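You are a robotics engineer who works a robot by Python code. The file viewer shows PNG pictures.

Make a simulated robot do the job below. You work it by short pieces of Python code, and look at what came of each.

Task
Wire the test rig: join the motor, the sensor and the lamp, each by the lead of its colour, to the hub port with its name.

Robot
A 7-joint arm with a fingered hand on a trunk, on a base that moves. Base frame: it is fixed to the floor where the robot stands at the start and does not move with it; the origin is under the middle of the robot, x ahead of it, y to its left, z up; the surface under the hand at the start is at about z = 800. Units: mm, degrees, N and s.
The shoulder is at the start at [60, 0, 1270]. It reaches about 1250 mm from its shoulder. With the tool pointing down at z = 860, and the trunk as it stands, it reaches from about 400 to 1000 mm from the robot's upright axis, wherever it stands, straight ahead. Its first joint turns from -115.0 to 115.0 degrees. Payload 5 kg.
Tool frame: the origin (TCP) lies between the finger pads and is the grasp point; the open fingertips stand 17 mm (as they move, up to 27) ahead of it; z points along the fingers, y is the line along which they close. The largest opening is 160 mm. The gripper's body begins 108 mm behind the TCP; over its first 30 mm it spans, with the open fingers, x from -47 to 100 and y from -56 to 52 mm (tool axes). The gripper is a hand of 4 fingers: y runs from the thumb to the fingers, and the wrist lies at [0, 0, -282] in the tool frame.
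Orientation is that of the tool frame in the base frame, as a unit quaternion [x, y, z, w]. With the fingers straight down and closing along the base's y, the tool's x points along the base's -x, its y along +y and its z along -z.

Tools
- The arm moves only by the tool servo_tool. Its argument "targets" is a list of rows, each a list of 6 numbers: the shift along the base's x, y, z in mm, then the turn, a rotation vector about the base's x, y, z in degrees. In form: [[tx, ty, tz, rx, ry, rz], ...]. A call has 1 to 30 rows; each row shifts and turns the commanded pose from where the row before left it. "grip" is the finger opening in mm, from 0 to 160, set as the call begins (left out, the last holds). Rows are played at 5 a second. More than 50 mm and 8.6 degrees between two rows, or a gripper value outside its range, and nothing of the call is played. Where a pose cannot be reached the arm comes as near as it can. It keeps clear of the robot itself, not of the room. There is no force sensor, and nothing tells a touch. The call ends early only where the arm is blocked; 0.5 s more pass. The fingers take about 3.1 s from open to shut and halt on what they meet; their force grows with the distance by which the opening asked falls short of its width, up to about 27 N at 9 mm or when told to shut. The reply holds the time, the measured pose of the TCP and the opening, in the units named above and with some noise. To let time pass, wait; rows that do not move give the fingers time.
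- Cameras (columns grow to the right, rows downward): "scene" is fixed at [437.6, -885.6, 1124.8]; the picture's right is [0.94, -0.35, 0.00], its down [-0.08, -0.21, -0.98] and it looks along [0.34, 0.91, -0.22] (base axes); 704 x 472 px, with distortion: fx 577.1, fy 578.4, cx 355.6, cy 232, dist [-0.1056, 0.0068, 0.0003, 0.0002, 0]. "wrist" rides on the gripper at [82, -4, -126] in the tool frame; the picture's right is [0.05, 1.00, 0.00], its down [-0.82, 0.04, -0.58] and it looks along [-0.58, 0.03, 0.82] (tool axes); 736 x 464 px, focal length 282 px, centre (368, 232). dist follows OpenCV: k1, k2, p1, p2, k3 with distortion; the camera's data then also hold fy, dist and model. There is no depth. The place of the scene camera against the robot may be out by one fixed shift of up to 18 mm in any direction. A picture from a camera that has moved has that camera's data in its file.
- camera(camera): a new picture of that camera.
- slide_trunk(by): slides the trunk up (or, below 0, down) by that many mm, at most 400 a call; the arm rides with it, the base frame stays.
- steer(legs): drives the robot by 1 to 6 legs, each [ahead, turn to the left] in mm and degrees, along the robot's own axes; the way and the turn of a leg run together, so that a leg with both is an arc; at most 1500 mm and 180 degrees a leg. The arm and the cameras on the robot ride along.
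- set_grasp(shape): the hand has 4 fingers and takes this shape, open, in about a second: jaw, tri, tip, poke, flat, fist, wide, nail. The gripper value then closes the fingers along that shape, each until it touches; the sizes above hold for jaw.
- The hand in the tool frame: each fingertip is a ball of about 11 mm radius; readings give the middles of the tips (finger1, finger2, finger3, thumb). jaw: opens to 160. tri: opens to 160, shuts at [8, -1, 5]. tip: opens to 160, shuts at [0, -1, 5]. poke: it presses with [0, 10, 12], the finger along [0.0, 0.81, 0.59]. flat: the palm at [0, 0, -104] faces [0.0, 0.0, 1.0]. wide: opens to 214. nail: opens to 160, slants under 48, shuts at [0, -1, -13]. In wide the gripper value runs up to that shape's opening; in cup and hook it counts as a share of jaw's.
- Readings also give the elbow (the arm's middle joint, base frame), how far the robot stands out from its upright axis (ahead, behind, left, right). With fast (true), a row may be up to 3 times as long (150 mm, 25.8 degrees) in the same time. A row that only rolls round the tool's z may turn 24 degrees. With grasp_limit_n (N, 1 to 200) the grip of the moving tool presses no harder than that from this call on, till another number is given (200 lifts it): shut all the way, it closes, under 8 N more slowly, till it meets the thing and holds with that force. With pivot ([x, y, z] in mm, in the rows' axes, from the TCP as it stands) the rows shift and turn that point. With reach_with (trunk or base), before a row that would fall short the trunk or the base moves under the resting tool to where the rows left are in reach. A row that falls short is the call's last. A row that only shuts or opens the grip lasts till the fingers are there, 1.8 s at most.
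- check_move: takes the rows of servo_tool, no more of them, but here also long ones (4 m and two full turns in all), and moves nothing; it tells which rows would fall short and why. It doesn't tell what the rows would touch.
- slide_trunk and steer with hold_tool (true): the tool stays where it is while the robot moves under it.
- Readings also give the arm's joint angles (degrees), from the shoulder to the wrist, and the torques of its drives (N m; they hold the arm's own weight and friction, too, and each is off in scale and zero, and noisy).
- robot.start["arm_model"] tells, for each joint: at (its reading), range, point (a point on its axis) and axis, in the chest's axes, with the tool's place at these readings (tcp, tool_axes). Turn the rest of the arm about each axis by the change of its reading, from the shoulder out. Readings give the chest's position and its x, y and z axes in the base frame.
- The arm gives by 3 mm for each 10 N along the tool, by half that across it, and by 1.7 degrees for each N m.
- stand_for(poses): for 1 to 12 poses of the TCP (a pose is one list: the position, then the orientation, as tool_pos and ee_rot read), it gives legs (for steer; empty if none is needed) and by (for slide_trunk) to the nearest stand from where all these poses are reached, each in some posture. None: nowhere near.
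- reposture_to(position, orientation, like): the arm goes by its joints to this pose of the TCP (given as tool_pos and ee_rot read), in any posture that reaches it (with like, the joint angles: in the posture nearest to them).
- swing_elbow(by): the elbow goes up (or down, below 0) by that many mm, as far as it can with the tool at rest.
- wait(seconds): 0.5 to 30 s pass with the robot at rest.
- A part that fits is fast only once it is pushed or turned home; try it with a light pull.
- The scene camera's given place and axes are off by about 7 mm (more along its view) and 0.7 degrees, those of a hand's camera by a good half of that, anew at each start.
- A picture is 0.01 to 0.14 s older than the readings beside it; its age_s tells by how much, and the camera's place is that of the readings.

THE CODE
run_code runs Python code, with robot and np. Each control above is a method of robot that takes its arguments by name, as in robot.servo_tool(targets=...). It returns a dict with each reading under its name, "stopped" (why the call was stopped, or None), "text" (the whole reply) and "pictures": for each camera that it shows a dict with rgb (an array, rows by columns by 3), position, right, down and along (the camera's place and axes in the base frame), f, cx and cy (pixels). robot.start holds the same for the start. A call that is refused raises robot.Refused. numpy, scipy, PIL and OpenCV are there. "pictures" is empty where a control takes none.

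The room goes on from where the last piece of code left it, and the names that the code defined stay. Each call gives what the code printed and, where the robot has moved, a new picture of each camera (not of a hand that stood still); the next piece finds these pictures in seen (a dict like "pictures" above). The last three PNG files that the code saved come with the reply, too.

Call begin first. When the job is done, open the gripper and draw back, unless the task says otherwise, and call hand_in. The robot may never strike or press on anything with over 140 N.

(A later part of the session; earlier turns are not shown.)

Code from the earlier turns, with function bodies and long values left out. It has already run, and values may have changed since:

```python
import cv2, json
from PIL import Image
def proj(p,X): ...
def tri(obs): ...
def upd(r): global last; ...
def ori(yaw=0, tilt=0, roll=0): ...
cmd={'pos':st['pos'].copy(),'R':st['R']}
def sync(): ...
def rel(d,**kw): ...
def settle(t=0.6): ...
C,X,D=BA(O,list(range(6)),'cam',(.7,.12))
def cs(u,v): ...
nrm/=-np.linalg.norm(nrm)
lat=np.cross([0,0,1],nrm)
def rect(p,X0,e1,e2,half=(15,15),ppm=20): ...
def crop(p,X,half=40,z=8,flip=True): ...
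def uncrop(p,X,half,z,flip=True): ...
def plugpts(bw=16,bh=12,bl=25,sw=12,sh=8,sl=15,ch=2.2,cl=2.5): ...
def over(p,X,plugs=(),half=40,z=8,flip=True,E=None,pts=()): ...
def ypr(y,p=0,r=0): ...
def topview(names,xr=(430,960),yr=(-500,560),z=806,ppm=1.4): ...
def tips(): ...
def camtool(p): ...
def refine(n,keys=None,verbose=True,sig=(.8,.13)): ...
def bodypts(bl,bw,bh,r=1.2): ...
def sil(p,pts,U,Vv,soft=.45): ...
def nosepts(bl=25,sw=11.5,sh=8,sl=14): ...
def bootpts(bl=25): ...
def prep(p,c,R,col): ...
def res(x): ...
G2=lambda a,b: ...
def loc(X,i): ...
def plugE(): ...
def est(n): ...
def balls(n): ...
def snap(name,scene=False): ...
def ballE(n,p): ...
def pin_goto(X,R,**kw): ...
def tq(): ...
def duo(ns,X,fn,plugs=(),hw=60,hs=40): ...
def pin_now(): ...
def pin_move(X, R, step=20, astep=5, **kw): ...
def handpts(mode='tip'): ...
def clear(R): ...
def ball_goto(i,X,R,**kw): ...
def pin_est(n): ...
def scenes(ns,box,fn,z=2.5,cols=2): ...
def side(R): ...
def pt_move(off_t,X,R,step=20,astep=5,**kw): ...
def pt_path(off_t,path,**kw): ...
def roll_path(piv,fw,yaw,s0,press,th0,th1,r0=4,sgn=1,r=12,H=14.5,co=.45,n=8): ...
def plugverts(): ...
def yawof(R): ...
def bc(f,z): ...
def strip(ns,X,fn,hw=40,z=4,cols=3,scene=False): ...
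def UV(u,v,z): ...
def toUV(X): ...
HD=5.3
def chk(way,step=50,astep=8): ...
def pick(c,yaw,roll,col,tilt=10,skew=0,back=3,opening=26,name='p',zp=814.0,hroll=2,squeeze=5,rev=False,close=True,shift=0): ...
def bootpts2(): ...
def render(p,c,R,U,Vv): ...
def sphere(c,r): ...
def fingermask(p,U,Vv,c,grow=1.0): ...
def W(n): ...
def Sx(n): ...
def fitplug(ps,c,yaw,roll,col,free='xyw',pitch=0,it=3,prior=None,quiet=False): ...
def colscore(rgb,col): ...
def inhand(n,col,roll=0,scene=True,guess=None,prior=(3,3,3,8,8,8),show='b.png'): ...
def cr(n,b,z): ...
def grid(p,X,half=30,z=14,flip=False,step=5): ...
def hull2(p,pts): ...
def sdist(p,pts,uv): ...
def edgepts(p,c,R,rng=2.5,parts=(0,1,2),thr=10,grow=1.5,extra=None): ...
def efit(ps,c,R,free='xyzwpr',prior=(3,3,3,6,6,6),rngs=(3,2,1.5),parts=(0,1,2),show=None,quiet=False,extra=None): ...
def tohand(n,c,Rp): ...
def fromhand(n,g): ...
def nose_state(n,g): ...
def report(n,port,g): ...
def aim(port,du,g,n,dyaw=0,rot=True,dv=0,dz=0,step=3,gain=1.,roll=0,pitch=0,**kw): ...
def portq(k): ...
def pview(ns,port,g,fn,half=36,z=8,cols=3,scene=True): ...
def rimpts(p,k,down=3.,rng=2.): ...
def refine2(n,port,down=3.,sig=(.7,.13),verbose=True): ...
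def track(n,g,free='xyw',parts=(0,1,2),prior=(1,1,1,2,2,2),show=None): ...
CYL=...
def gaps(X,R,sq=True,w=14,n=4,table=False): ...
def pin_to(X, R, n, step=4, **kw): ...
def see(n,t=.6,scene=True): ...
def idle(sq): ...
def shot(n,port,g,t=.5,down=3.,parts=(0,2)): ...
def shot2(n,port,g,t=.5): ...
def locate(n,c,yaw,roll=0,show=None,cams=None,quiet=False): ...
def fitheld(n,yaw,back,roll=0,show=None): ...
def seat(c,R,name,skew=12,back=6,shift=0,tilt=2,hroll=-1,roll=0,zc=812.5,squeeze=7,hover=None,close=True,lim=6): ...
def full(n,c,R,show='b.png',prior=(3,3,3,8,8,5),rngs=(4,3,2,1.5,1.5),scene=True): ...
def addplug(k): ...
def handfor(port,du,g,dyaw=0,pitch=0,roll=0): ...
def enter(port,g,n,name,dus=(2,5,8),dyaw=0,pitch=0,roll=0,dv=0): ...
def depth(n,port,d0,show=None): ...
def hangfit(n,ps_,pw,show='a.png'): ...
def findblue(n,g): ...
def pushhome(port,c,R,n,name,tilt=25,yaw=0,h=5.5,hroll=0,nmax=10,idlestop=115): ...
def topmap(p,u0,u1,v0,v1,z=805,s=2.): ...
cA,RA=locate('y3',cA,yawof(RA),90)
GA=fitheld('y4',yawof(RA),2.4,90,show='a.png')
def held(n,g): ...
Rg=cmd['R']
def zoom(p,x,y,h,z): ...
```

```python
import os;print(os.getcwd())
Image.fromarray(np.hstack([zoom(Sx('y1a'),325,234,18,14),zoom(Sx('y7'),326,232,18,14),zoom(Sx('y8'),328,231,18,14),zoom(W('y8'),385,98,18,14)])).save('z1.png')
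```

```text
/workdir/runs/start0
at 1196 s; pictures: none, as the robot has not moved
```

View /workdir/runs/start0/z1.png

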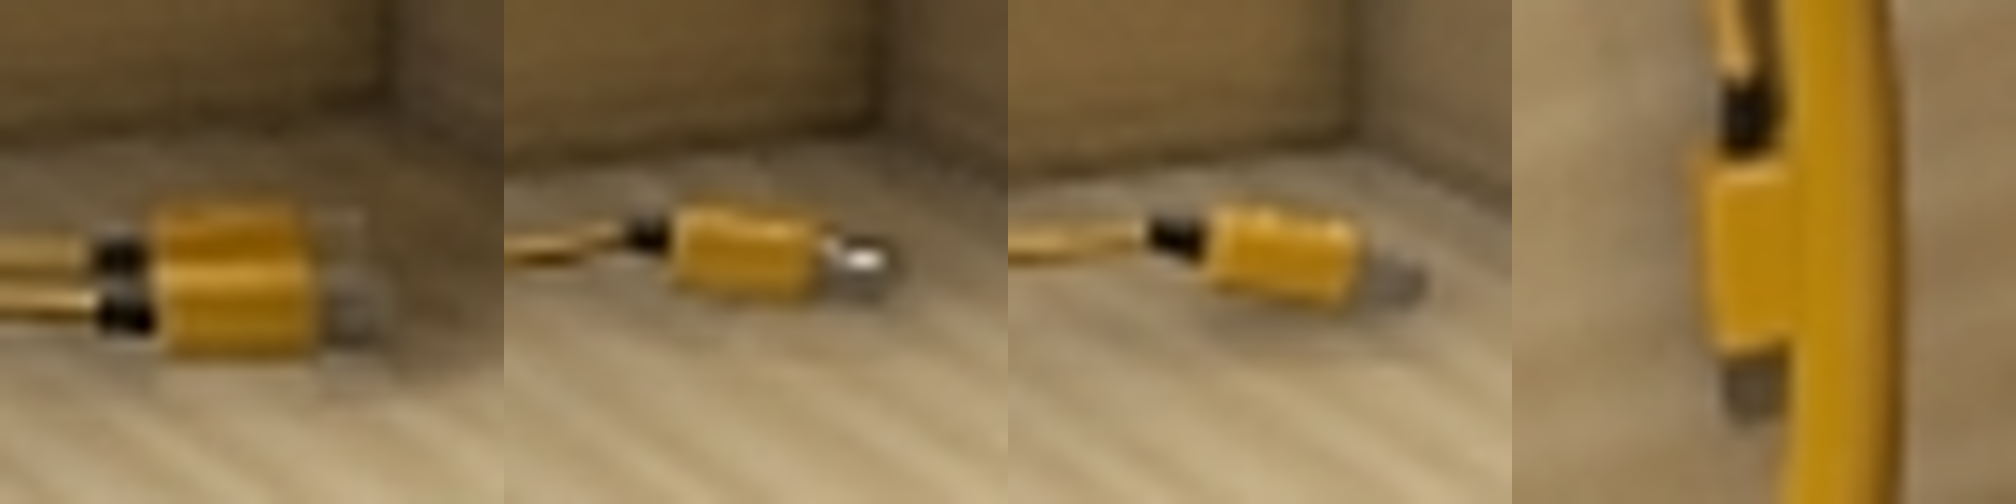

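```python
pin_move(UV(820,270,1380),Rg,step=10);see('y9');held('y9',GA)
pin_move(UV(820,262,1440),Rg,step=8);see('y10',1.5);held('y10',GA)
Image.fromarray(np.hstack([cv2.resize(Sx(n)['rgb'][0:290,170:400],None,fx=3,fy=3,interpolation=cv2.INTER_CUBIC) for n in('y9','y10')])).save('a.png')
```

```text
t 1198.5 pos [ 793.4  342.9 1380.8] err [ 1.9 -2.4 -4.4] rot err [-0.1 -0.4  0.4] w 9.0 q [-17.3  35.7  14.7  59.1  -8.7  81.3 -42.6] 
y9 pinch [821.8, 268.2, 1378.0] w 9.0 tq [ -2.1 -41.8  -0.5 -16.7]
y9 slip [ 0.4  0.  -0. ] rot [-0.   0.2 -0. ] w 9.0
t 1201.5 pos [ 793.9  336.5 1441.2] err [ 1.7 -0.8 -4. ] rot err [-0.2 -0.4  0.2] w 9.0 q [-17.5  36.2  14.7  50.6  -8.7  89.1 -43.7] 
y10 pinch [821.7, 261.3, 1437.0] w 9.0 tq [ -2.2 -41.2  -0.1 -17.4]
y10 slip [ 0.6  0.  -0. ] rot [-0.   0.2 -0. ] w 9.0
at 1205 s; pictures: scene, wrist, a.png
```

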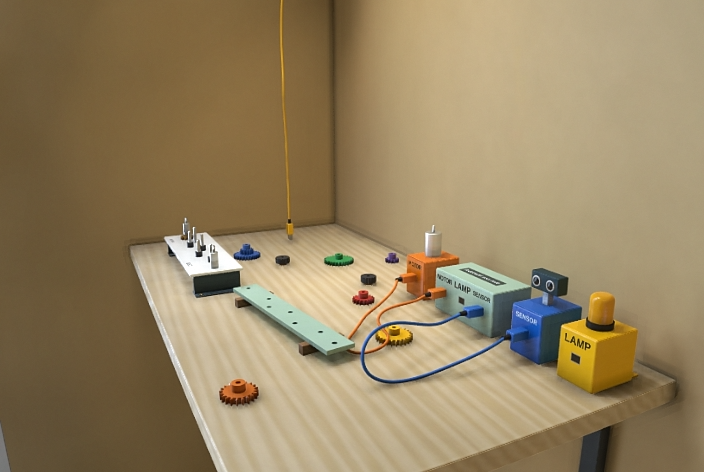

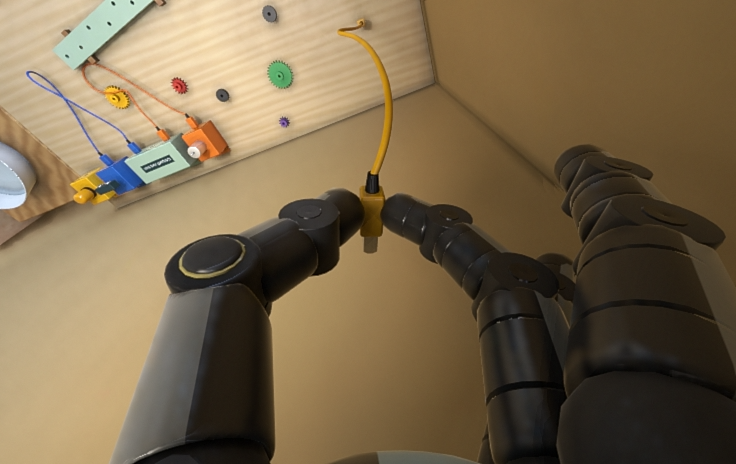

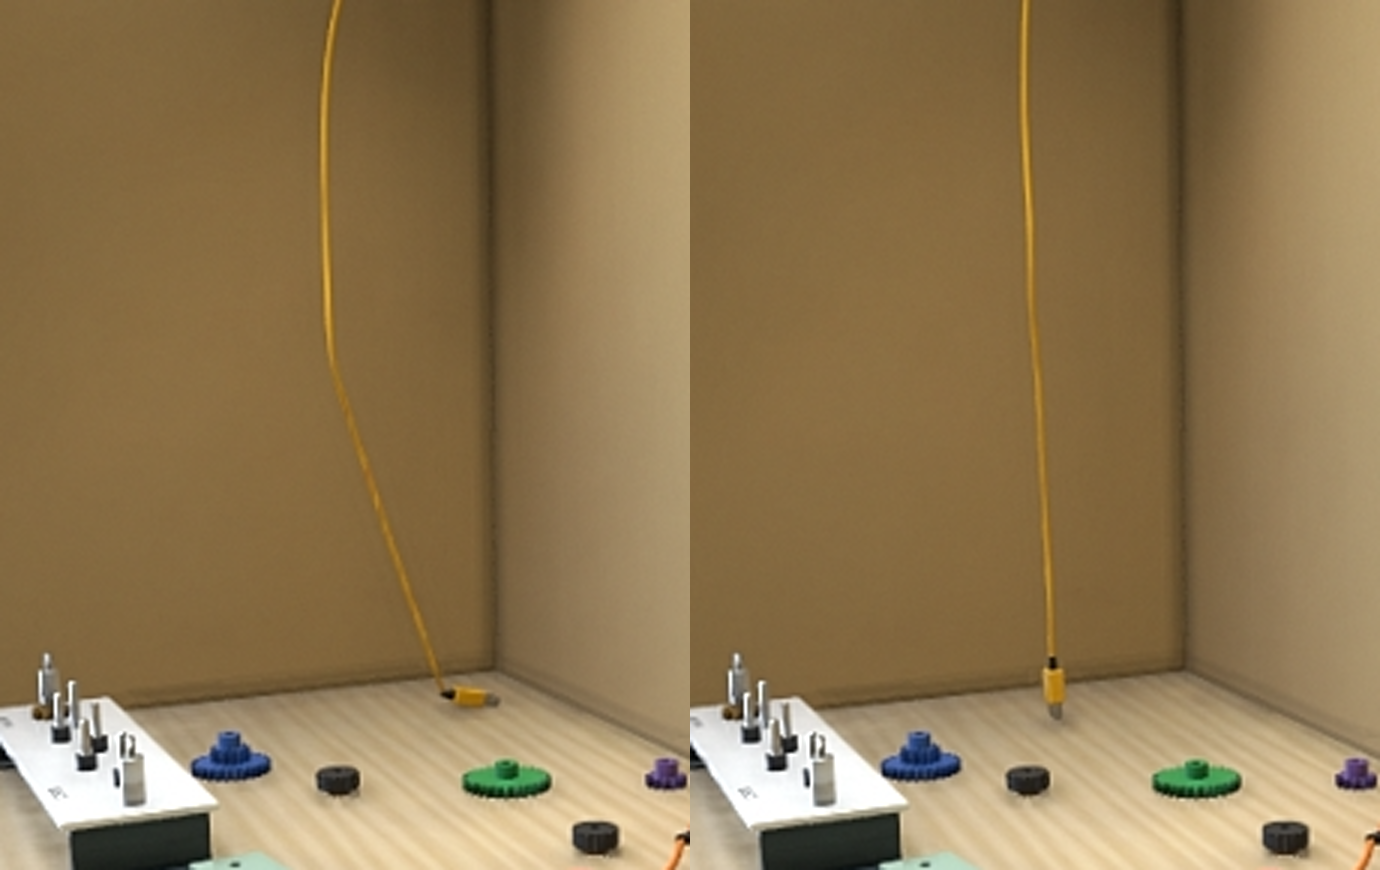

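```python
see('y11',1.5);held('y11',GA)
Image.fromarray(np.hstack([zoom(Sx('y9'),326,232,18,14),zoom(Sx('y10'),290,230,18,14),zoom(Sx('y11'),290,230,18,14),zoom(W('y11'),361,23,18,14)])).save('z1.png')
cB,RB=hangfit('y11',(290.5,228.5),(361,23),show='z2.png')
```

```text
y11 pinch [821.7, 261.3, 1437.0] w 9.2 tq [ -3.  -41.2  -1.6 -17.5]
y11 slip [0.7 0.  0.1] rot [ 0. -0.  0.] w 9.2
tri [779.1 297.  832.3] [1.6, 1.6]
[(0.106, 80, 178), (0.136, 82, 3), (0.152, 80, 79), (0.19, 77, 172), (0.208, 82, 75), (0.239, 75, 158), (0.247, 83, 155), (0.261, 80, 155), (0.372, 73, 76)]
centre [773.2 295.5 833.4] nose z 806.935955404583
at 1207 s; pictures: scene, wrist
```

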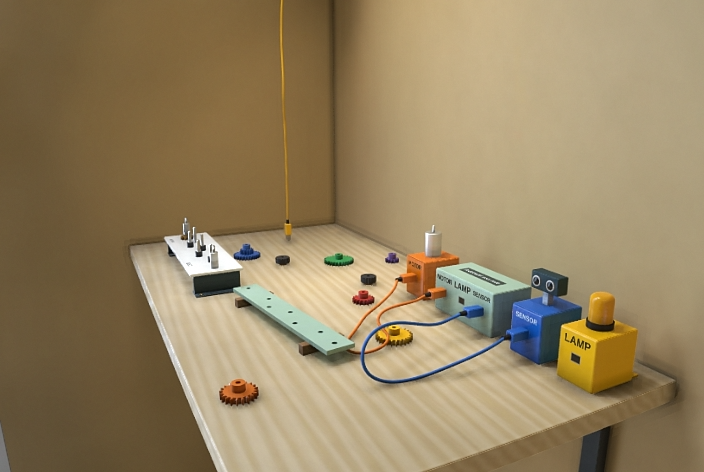

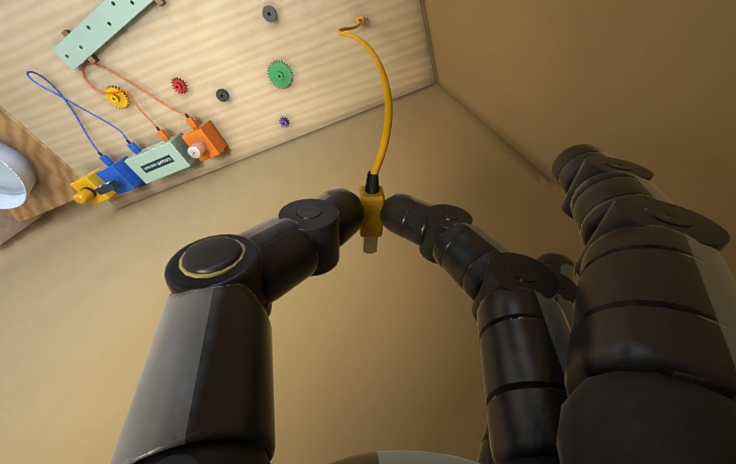

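View /workdir/runs/start0/z1.png

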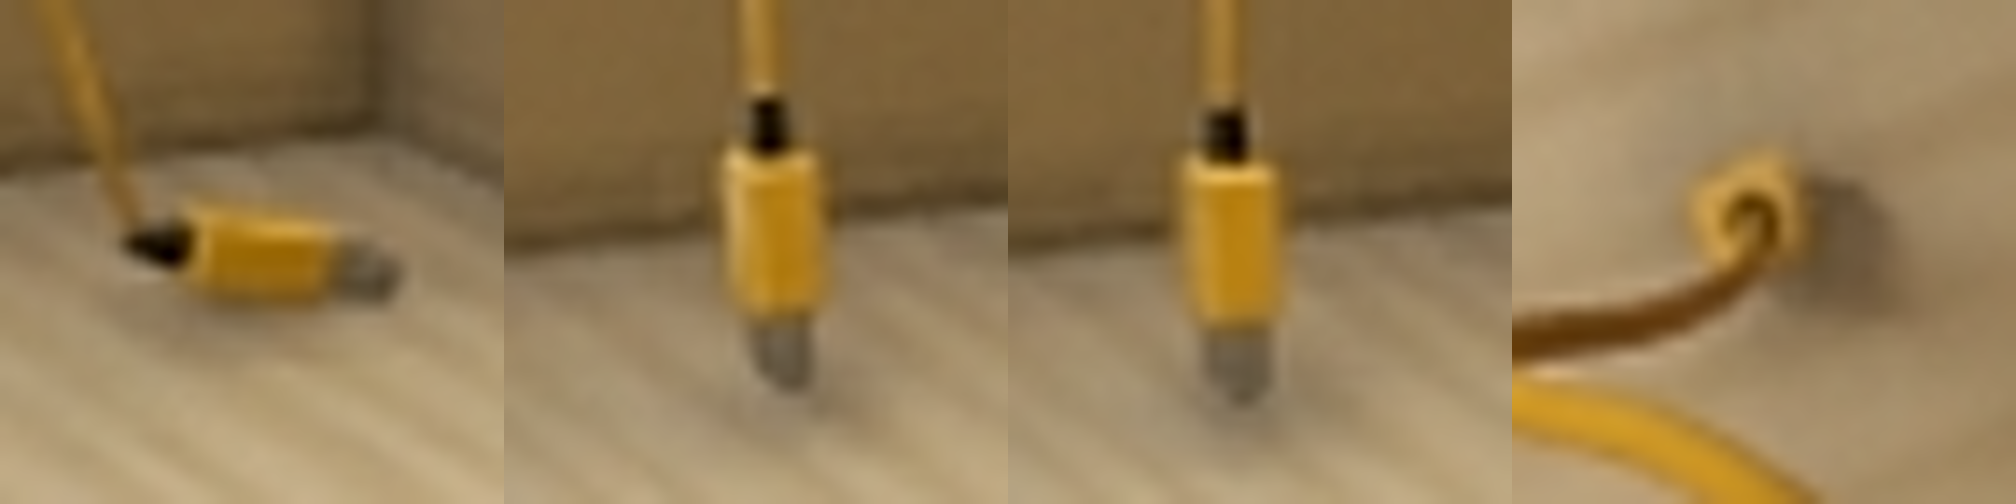

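View /workdir/runs/start0/z2.png

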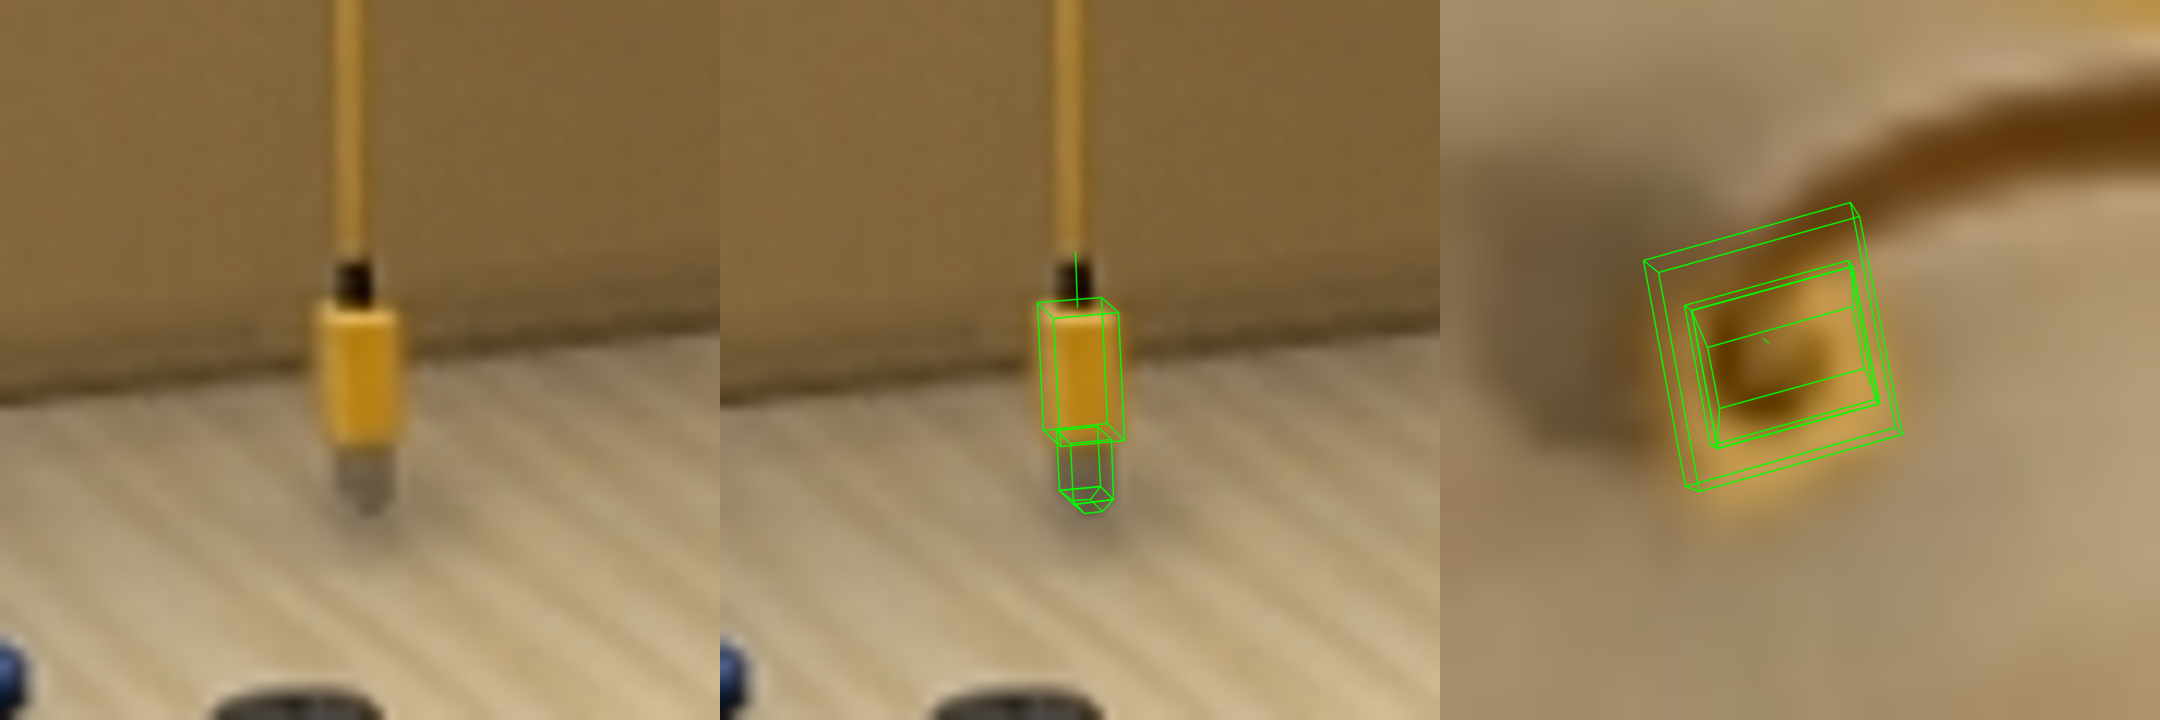

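```python
ims=[];ims2=[]
for i in range(4):
    n='y12%d'%i;settle(1.0);snap(n,True);D[n]=np.zeros(6)
    ims.append(zoom(Sx(n),289,230,16,14));ims2.append(zoom(W(n),360,22,16,14))
held(n,GA)
Image.fromarray(np.vstack([np.hstack(ims),np.hstack(ims2)])).save('a.png')
```

```text
y123 slip [ 0.7 -0.   0.1] rot [-0. -0.  0.] w 9.2
at 1211 s; pictures: scene, wrist, a.png
```

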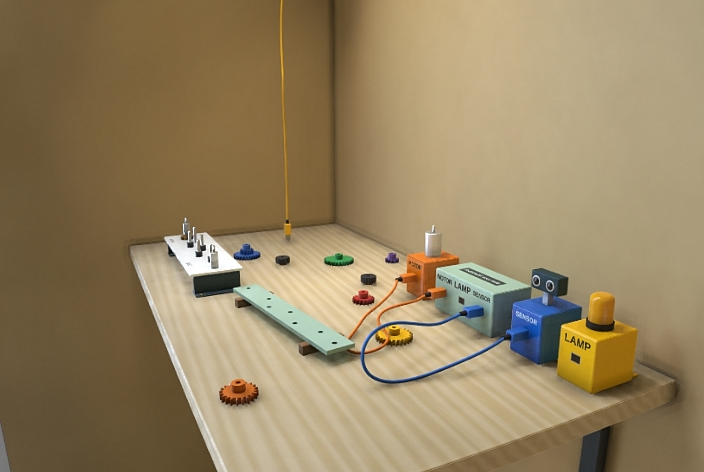

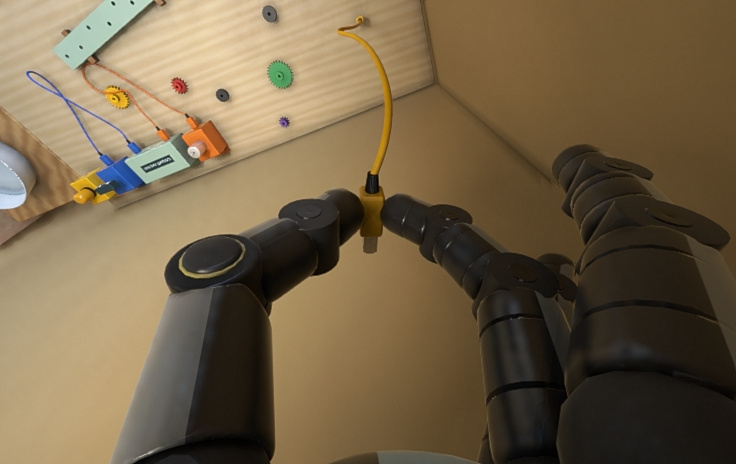

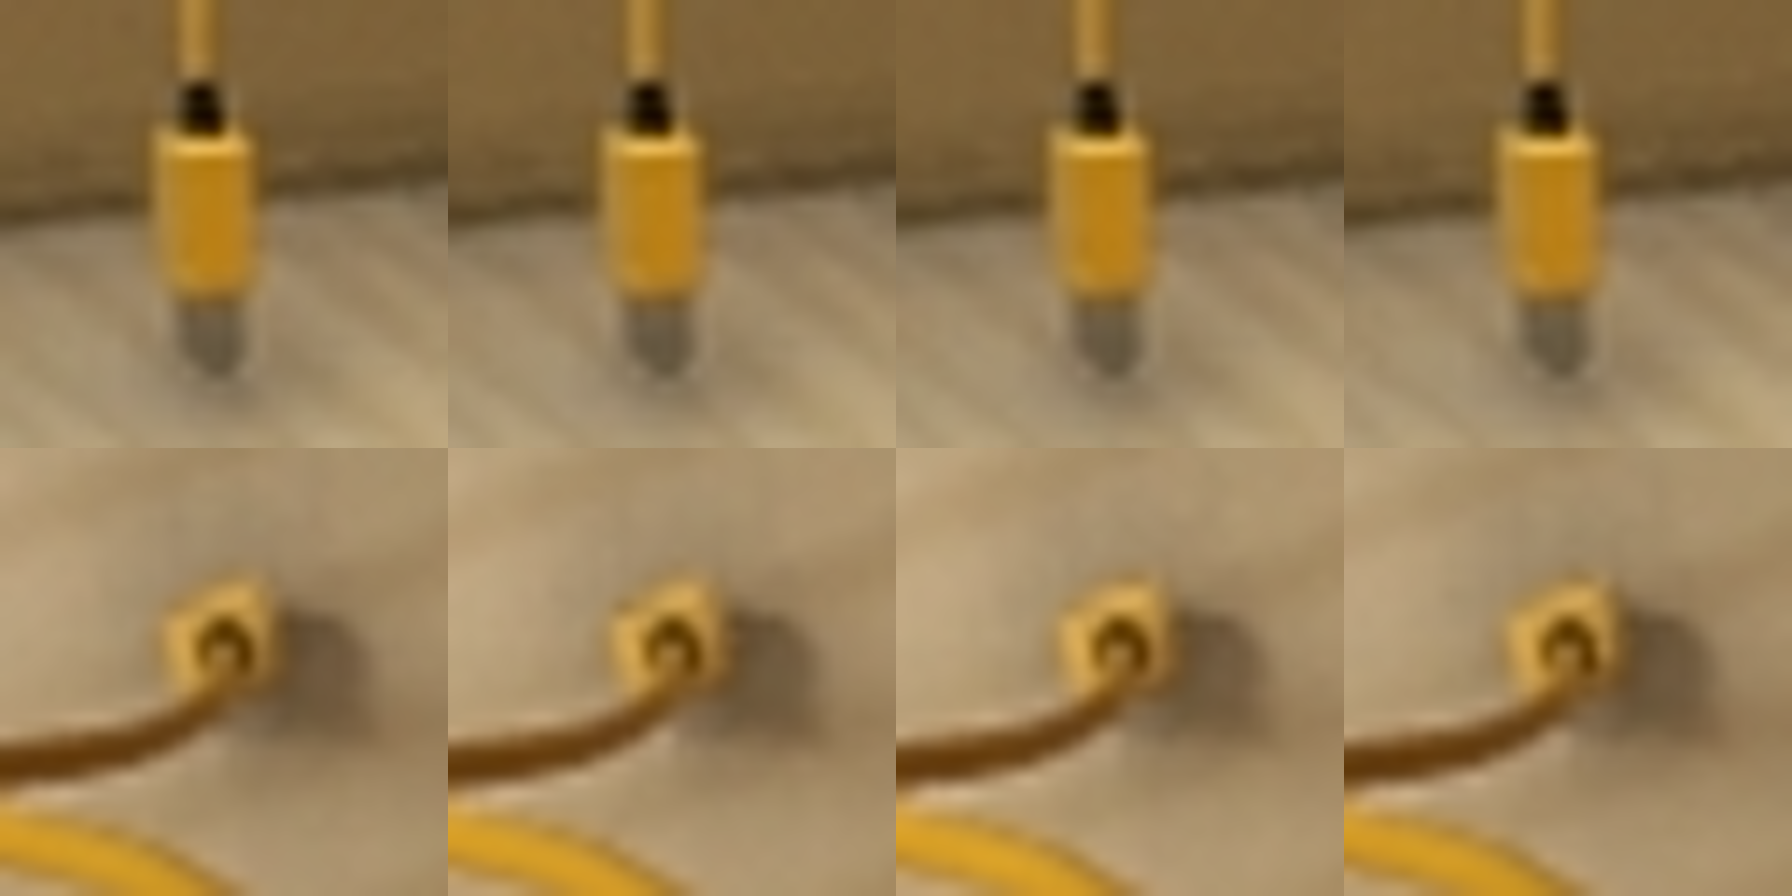

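```python
rel(np.array([0,0,12.]),step=4,quiet=True)
pin_move(pin_now()+nrm*30-lat*20,None,step=3);see('y13',2.5);held('y13',GA)
X=UV(803,275,845);ps=proj(Sx('y13'),X);pw=proj(W('y13'),X);print(ps,pw)
Image.fromarray(np.hstack([zoom(Sx('y13'),*ps,22,14),zoom(W('y13'),pw[0],max(pw[1],22),22,14)])).save('b.png')
```

```text
t 1215.4 pos [ 825.1  319.4 1454.2] err [ 1.1 -0.8 -3. ] rot err [-0.2 -0.4  0.4] w 9.2 q [-17.   40.8  14.3  40.9  -9.3  94.3 -46.1] 
y13 pinch [850.7, 240.4, 1449.7] w 9.2 tq [ -2.2 -44.5  -2.2 -17.2]
y13 slip [ 0.8 -0.   0. ] rot [-0. -0.  0.] w 9.2
[302.8 223.9] [359.4  20.8]
at 1218 s; pictures: scene, wrist, b.png
```

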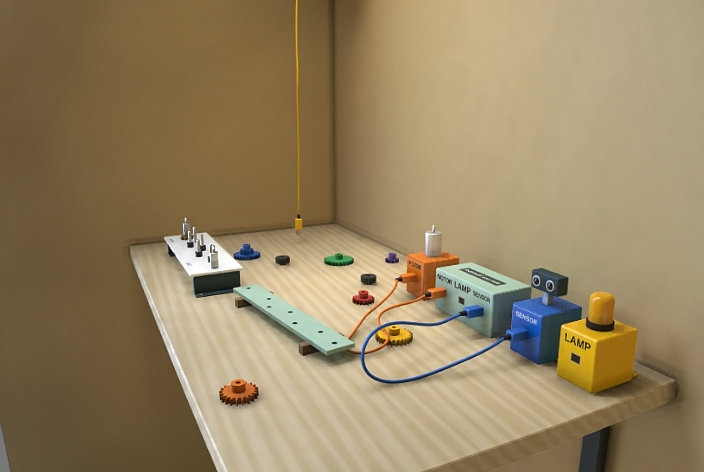

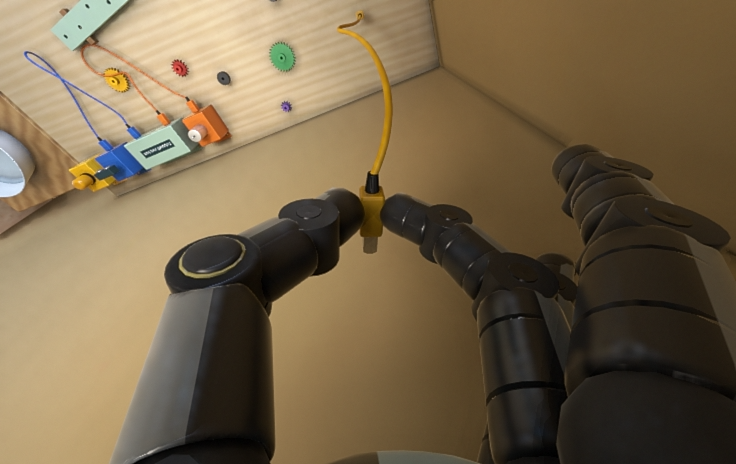

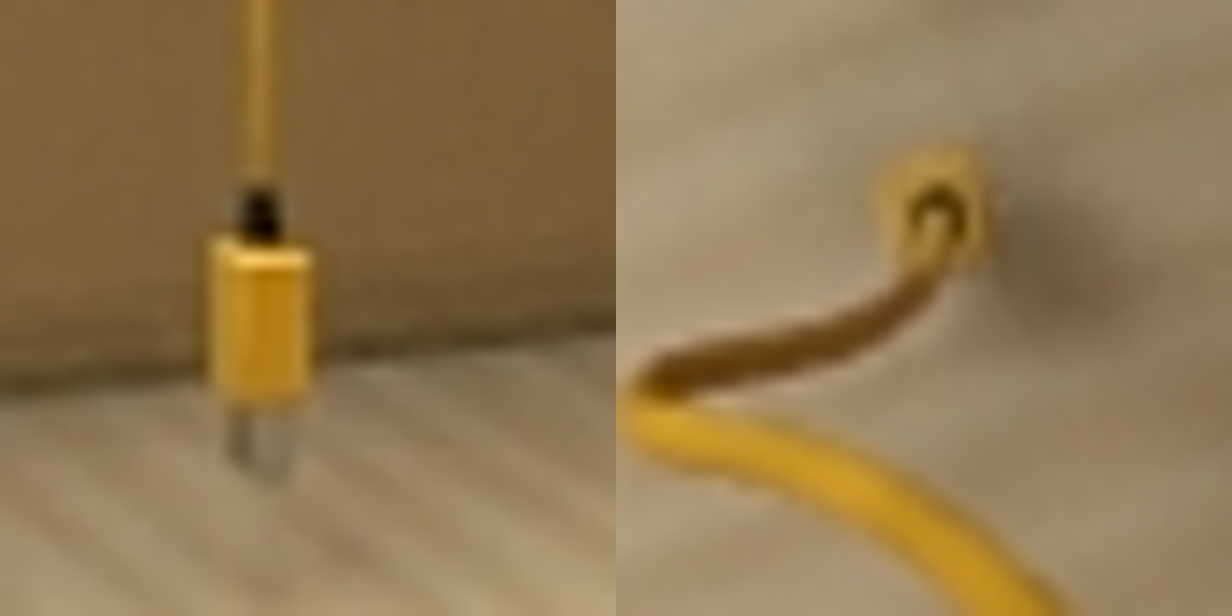

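```python
cB,RB=hangfit('y13',(299.5,223.5),(360,17.5),show='z2.png')
drop=cB[2]-26.5-803+1;print(drop)
rel(np.array([0,0,-min(max(drop,12),20)]),step=3,quiet=True);see('y14')
a=np.radians(-7);d=-np.array([np.cos(a),np.sin(a),0]);X0=pin_now();ims=[zoom(Sx('y14'),294,228,24,9)]
for i,(s,z) in enumerate(((50,-12),(100,-42),(140,-68))):
    pin_move(X0+d*s+[0,0,z],None,step=7);n='y15%d'%i;see(n);ims.append(zoom(Sx(n),294,228,24,9))
held(n,GA)
Image.fromarray(np.hstack(ims)).save('a.png')
```

```text
tri [797.3 278.4 846. ] [1.0, 1.0]
[(0.115, 74, 149), (0.116, 74, 149), (0.131, 79, 0), (0.155, 82, 3), (0.158, 81, 70), (0.172, 84, 3), (0.234, 45, 96), (0.278, 54, 151), (0.338, 70, 56)]
centre [793.  278.2 846.9] nose z 820.4404249835643
18.4404249835643
y14 pinch [851.8, 240.9, 1431.6] w 9.2 tq [ -2.4 -44.4  -0.2 -18. ]
t 1223.0 pos [ 776.4  325.7 1422.3] err [ 2.1 -0.6 -4.5] rot err [-0.1 -0.4  0.4] w 9.2 q [-16.2  32.5  15.   59.3  -8.1  84.2 -43.5] 
y150 pinch [803.0, 252.3, 1419.0] w 9.2 tq [ -2.  -39.1  -0.8 -16.9]
t 1226.0 pos [ 725.3  332.8 1394. ] err [ 0.6  0.4 -2.8] rot err [-0.1 -0.4  0.4] w 9.2 q [-16.3  26.6  15.5  72.5  -7.3  77.  -41.2] 
y151 pinch [754.6, 261.7, 1389.6] w 9.2 tq [ -2.2 -36.6   0.2 -17.4]
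t 1228.4 pos [ 686.   337.3 1367.4] err [ 1.   0.  -3.4] rot err [-0.2 -0.5  0.4] w 9.2 q [-16.9  22.8  16.   81.5  -6.8  71.7 -39.3] 
y152 pinch [714.8, 270.9, 1363.6] w 8.5 tq [ -3.3 -33.4  -1.1 -17.7]
y152 slip [ 0.7  0.  -0.3] rot [-0.   0.1 -0. ] w 8.5
at 1229 s; pictures: scene, wrist, a.png
```

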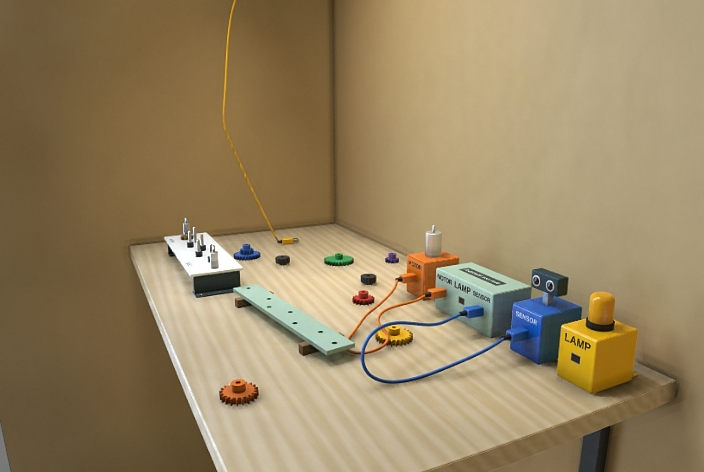

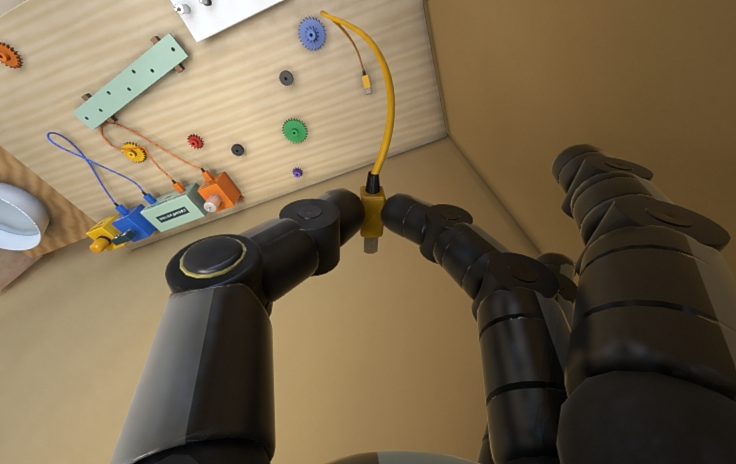

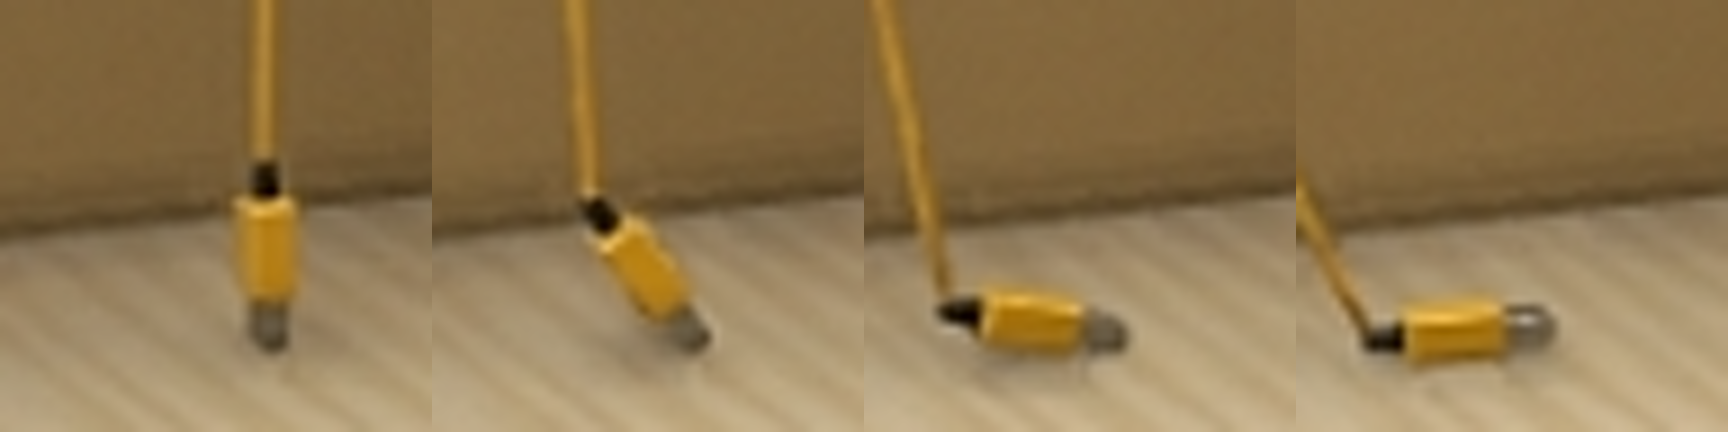

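```python
X,r=tri([(Sx('y152'),224,125),(W('y152'),322,14)]);print('bend',toUV(X),r)
X,r=tri([(Sx('y152'),288,241),(W('y152'),366,81)]);print('plug',toUV(X),r)
for roll in (0,90):
    c,R=efit([W('y152'),Sx('y152')],np.r_[X[:2],809.2 if roll==0 else 810.3],ypr(-5,0,roll),'xyw',prior=(5,5,5,10,10,10),rngs=(3,2,1.5))
pin_move(UV(660,300,1270),ori(HD-35,3,3.5),step=10,astep=2);see('y16');held('y16',GA)
Image.fromarray(np.hstack([zoom(W('y152'),366,83,20,14),zoom(Sx('y16'),288,240,20,14)])).save('b.png')
```

```text
bend [ 630.1  261.3 1072.9] [0.6, 0.6]
plug [766.6 280.6 807.6] [1.4, 1.4]
efit uv [764.38, 279.95, 809.2] ypr [-1.9, 0.0, 0.0] n [64, 48] med 0.15
efit uv [764.25, 279.87, 810.3] ypr [-1.3, 0.0, 90.0] n [59, 57] med 0.19
t 1232.0 pos [ 630.9  360.1 1270.3] err [ 1.3 -0.3 -4.9] rot err [-0.4 -0.5  0.2] w 8.5 q [-22.   21.7  14.1  95.3  -8.1  59.3 -21.6] 
y16 pinch [662.3, 298.5, 1267.3] w 8.5 tq [ -1.1 -32.2  -2.  -17.6]
y16 slip [ 0.9 -0.  -0.3] rot [0.  0.1 0. ] w 8.5
at 1233 s; pictures: scene, wrist, b.png
```

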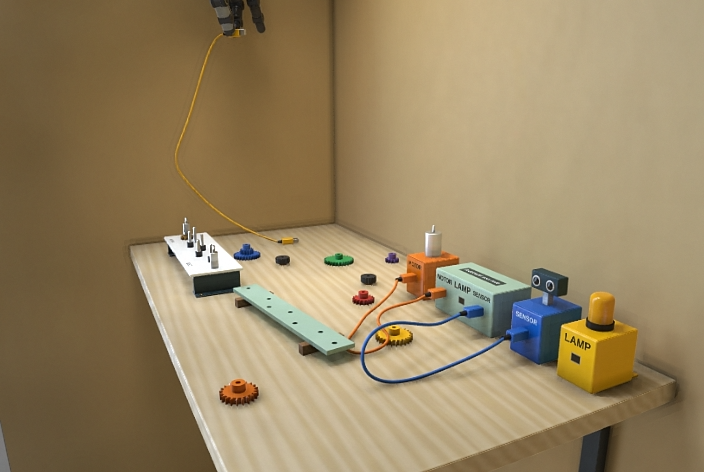

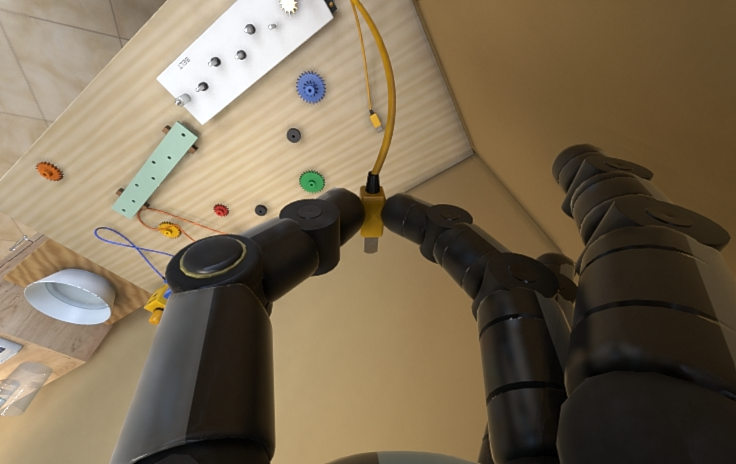

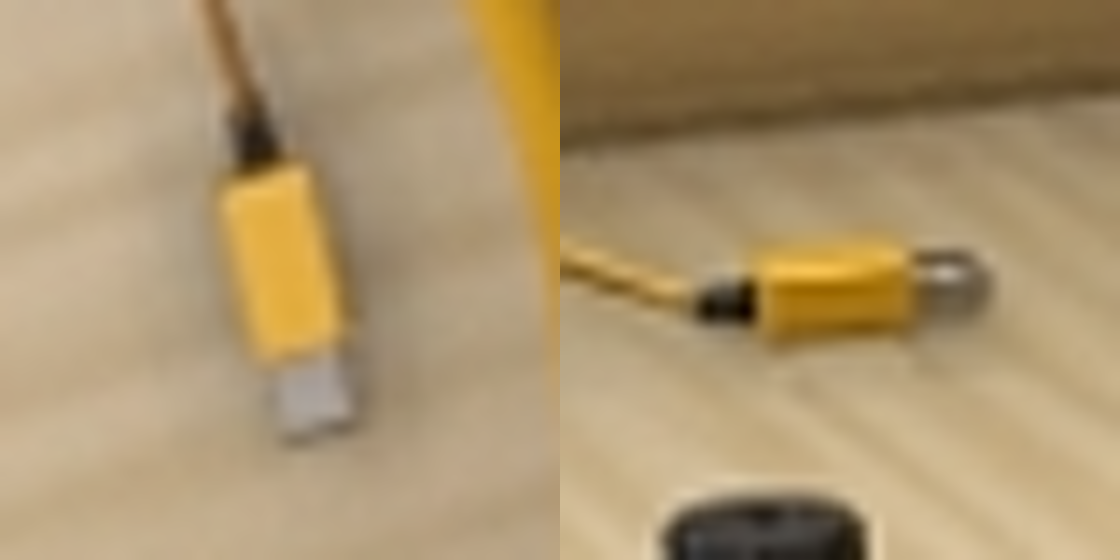

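```python
X,r=tri([(Sx('y16'),176,157),(W('y16'),353,-4)]);print('bend',toUV(X),r)
pin_move(UV(690,300,1150),ori(HD-40,3,3.5),step=10,astep=2);see('y17');held('y17',GA)
pin_move(UV(735,290,1050),ori(HD-40,3,3.5),step=10,astep=2);see('y18');held('y18',GA)
Image.fromarray(np.hstack([cv2.resize(Sx(n)['rgb'][30:300,120:360],None,fx=3,fy=3,interpolation=cv2.INTER_CUBIC) for n in('y17','y18')])).save('a.png')
Image.fromarray(topmap(W('y18'),420,960,100,460)).save('b.png')
```

```text
bend [ 563.3  347.5 1004.1] [21.4, 21.4]
t 1236.3 pos [ 661.2  361.1 1152.3] err [ 1.7 -2.1 -2.9] rot err [-0.4 -0.4  0.3] w 8.5 q [-24.3  30.4  10.1  97.7  -9.5  48.3 -16.7] 
y17 pinch [691.4, 297.4, 1148.4] w 8.5 tq [ -2.9 -36.8  -1.4 -16. ]
y17 slip [ 0.8 -0.  -0.3] rot [-0. -0. -0.] w 8.5
t 1239.8 pos [ 706.8  356.4 1052.2] err [ 1.6 -1.  -3. ] rot err [-0.6 -0.2  0.1] w 8.5 q [-23.4  40.5   8.7  93.9 -11.1  42.  -17.4] 
y18 pinch [736.3, 288.9, 1049.9] w 8.5 tq [ -1.9 -40.1  -1.8 -13.4]
y18 slip [ 0.5  0.  -0.3] rot [0. 0. 0.] w 8.5
at 1241 s; pictures: scene, wrist, a.png, b.png
```

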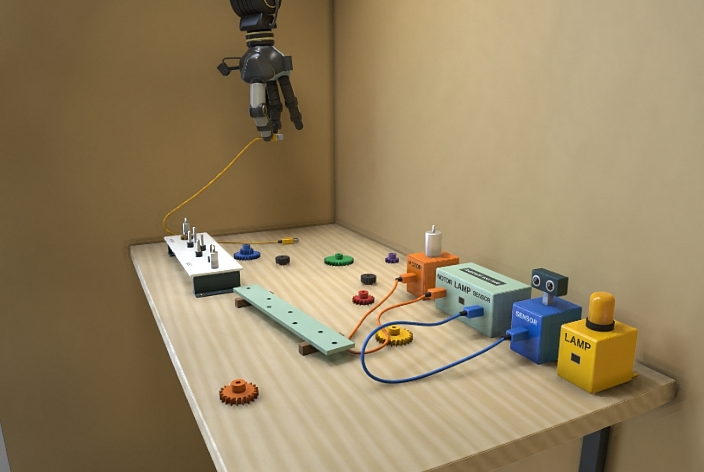

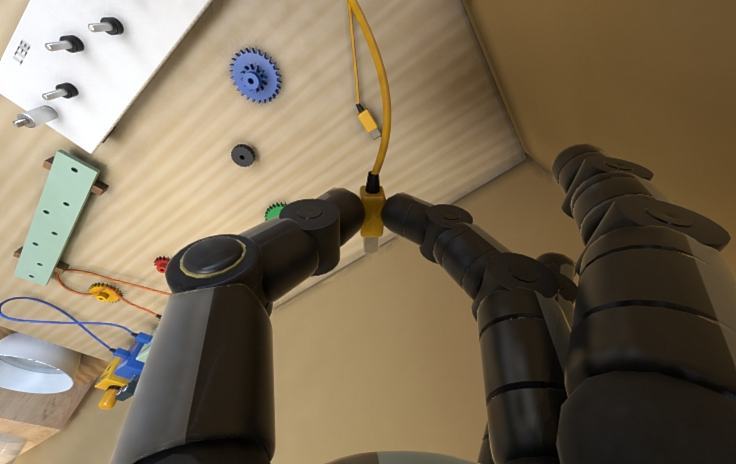

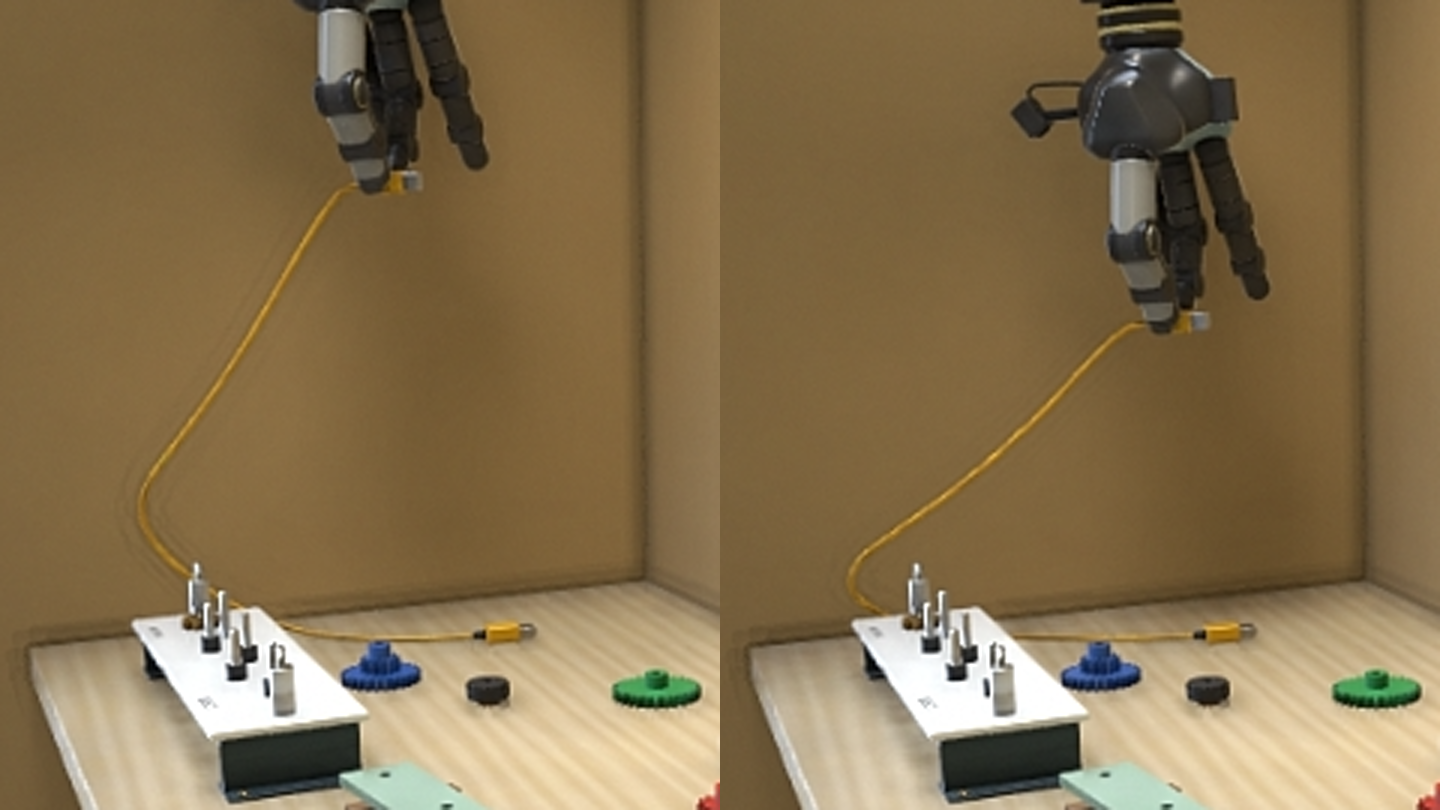

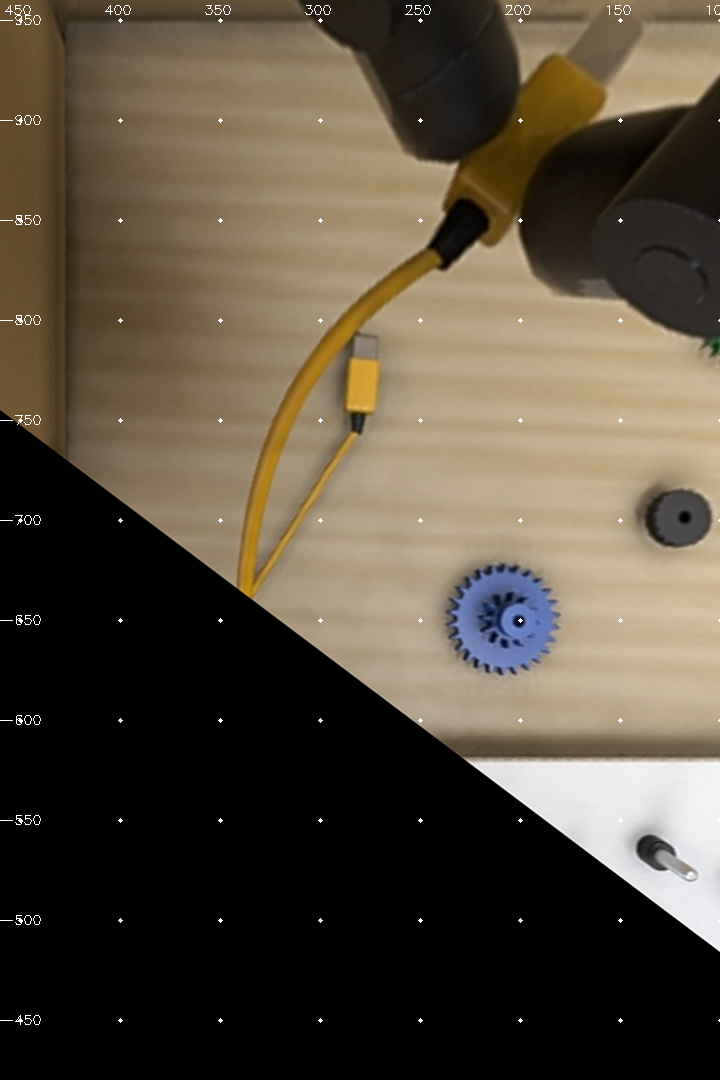

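```python
Rg=ori(HD-27,3,3.5)
for k in [k for k in CYL if k.startswith('ply')]: del CYL[k]
cB,RB=locate('y18',UV(765,279,809.2),1,0)
def markplug(tag,c,R):
    for i,s in enumerate((-22,-12,0,12,22)):
        q=toUV(c+R.apply([s,0,0]));CYL[tag+str(i)]=(q[0],q[1],7.3 if abs(s)<20 else 5,817 if abs(s)<20 else 814)
markplug('ply2',cB,RB)
print(gaps(UV(772,220,816),Rg,True,22,n=4))
pin_move(UV(765,245,930),ori(HD-32,3,3.5),step=9,astep=2);see('y19');held('y19',GA)
pin_move(UV(770,222,850),Rg,step=8,astep=2);see('y20');held('y20',GA)
Image.fromarray(topmap(W('y20'),600,900,120,430,s=3)).save('b.png')
```

```text
efit uv [764.91, 280.12, 809.2] ypr [-1.5, 0.0, 0.0] n [113] med 0.19
[(12.8, 'fD', 'ply23'), (13.7, 'fD', 'ply24'), (19.2, 'fD', 'ply22'), (21.9, 'f', 'ply23')]
t 1244.2 pos [740.4 314.5 934.1] err [ 1.2 -0.8 -1.1] rot err [-0.4 -0.4 -0.2] w 9.2 q [-18.4  50.9   9.5  92.2 -14.8  33.4 -26.9] 
y19 pinch [767.0, 242.6, 928.8] w 9.2 tq [ -3.2 -44.   -0.  -12.1]
y19 slip [ 0.6 -0.  -0.2] rot [0. 0. 0.] w 9.2
t 1247.4 pos [748.  292.2 852. ] err [ 1.8 -0.7 -3.2] rot err [-0.5 -0.7 -0. ] w 9.2 q [-16.6  57.9   9.4  90.8 -17.7  27.7 -31.5] 
y20 pinch [771.9, 221.2, 849.4] w 9.2 tq [ -2.6 -46.8  -1.1 -10.6]
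y20 slip [ 0.4 -0.  -0.2] rot [-0.  -0.1 -0. ] w 9.2
at 1248 s; pictures: scene, wrist, b.png
```

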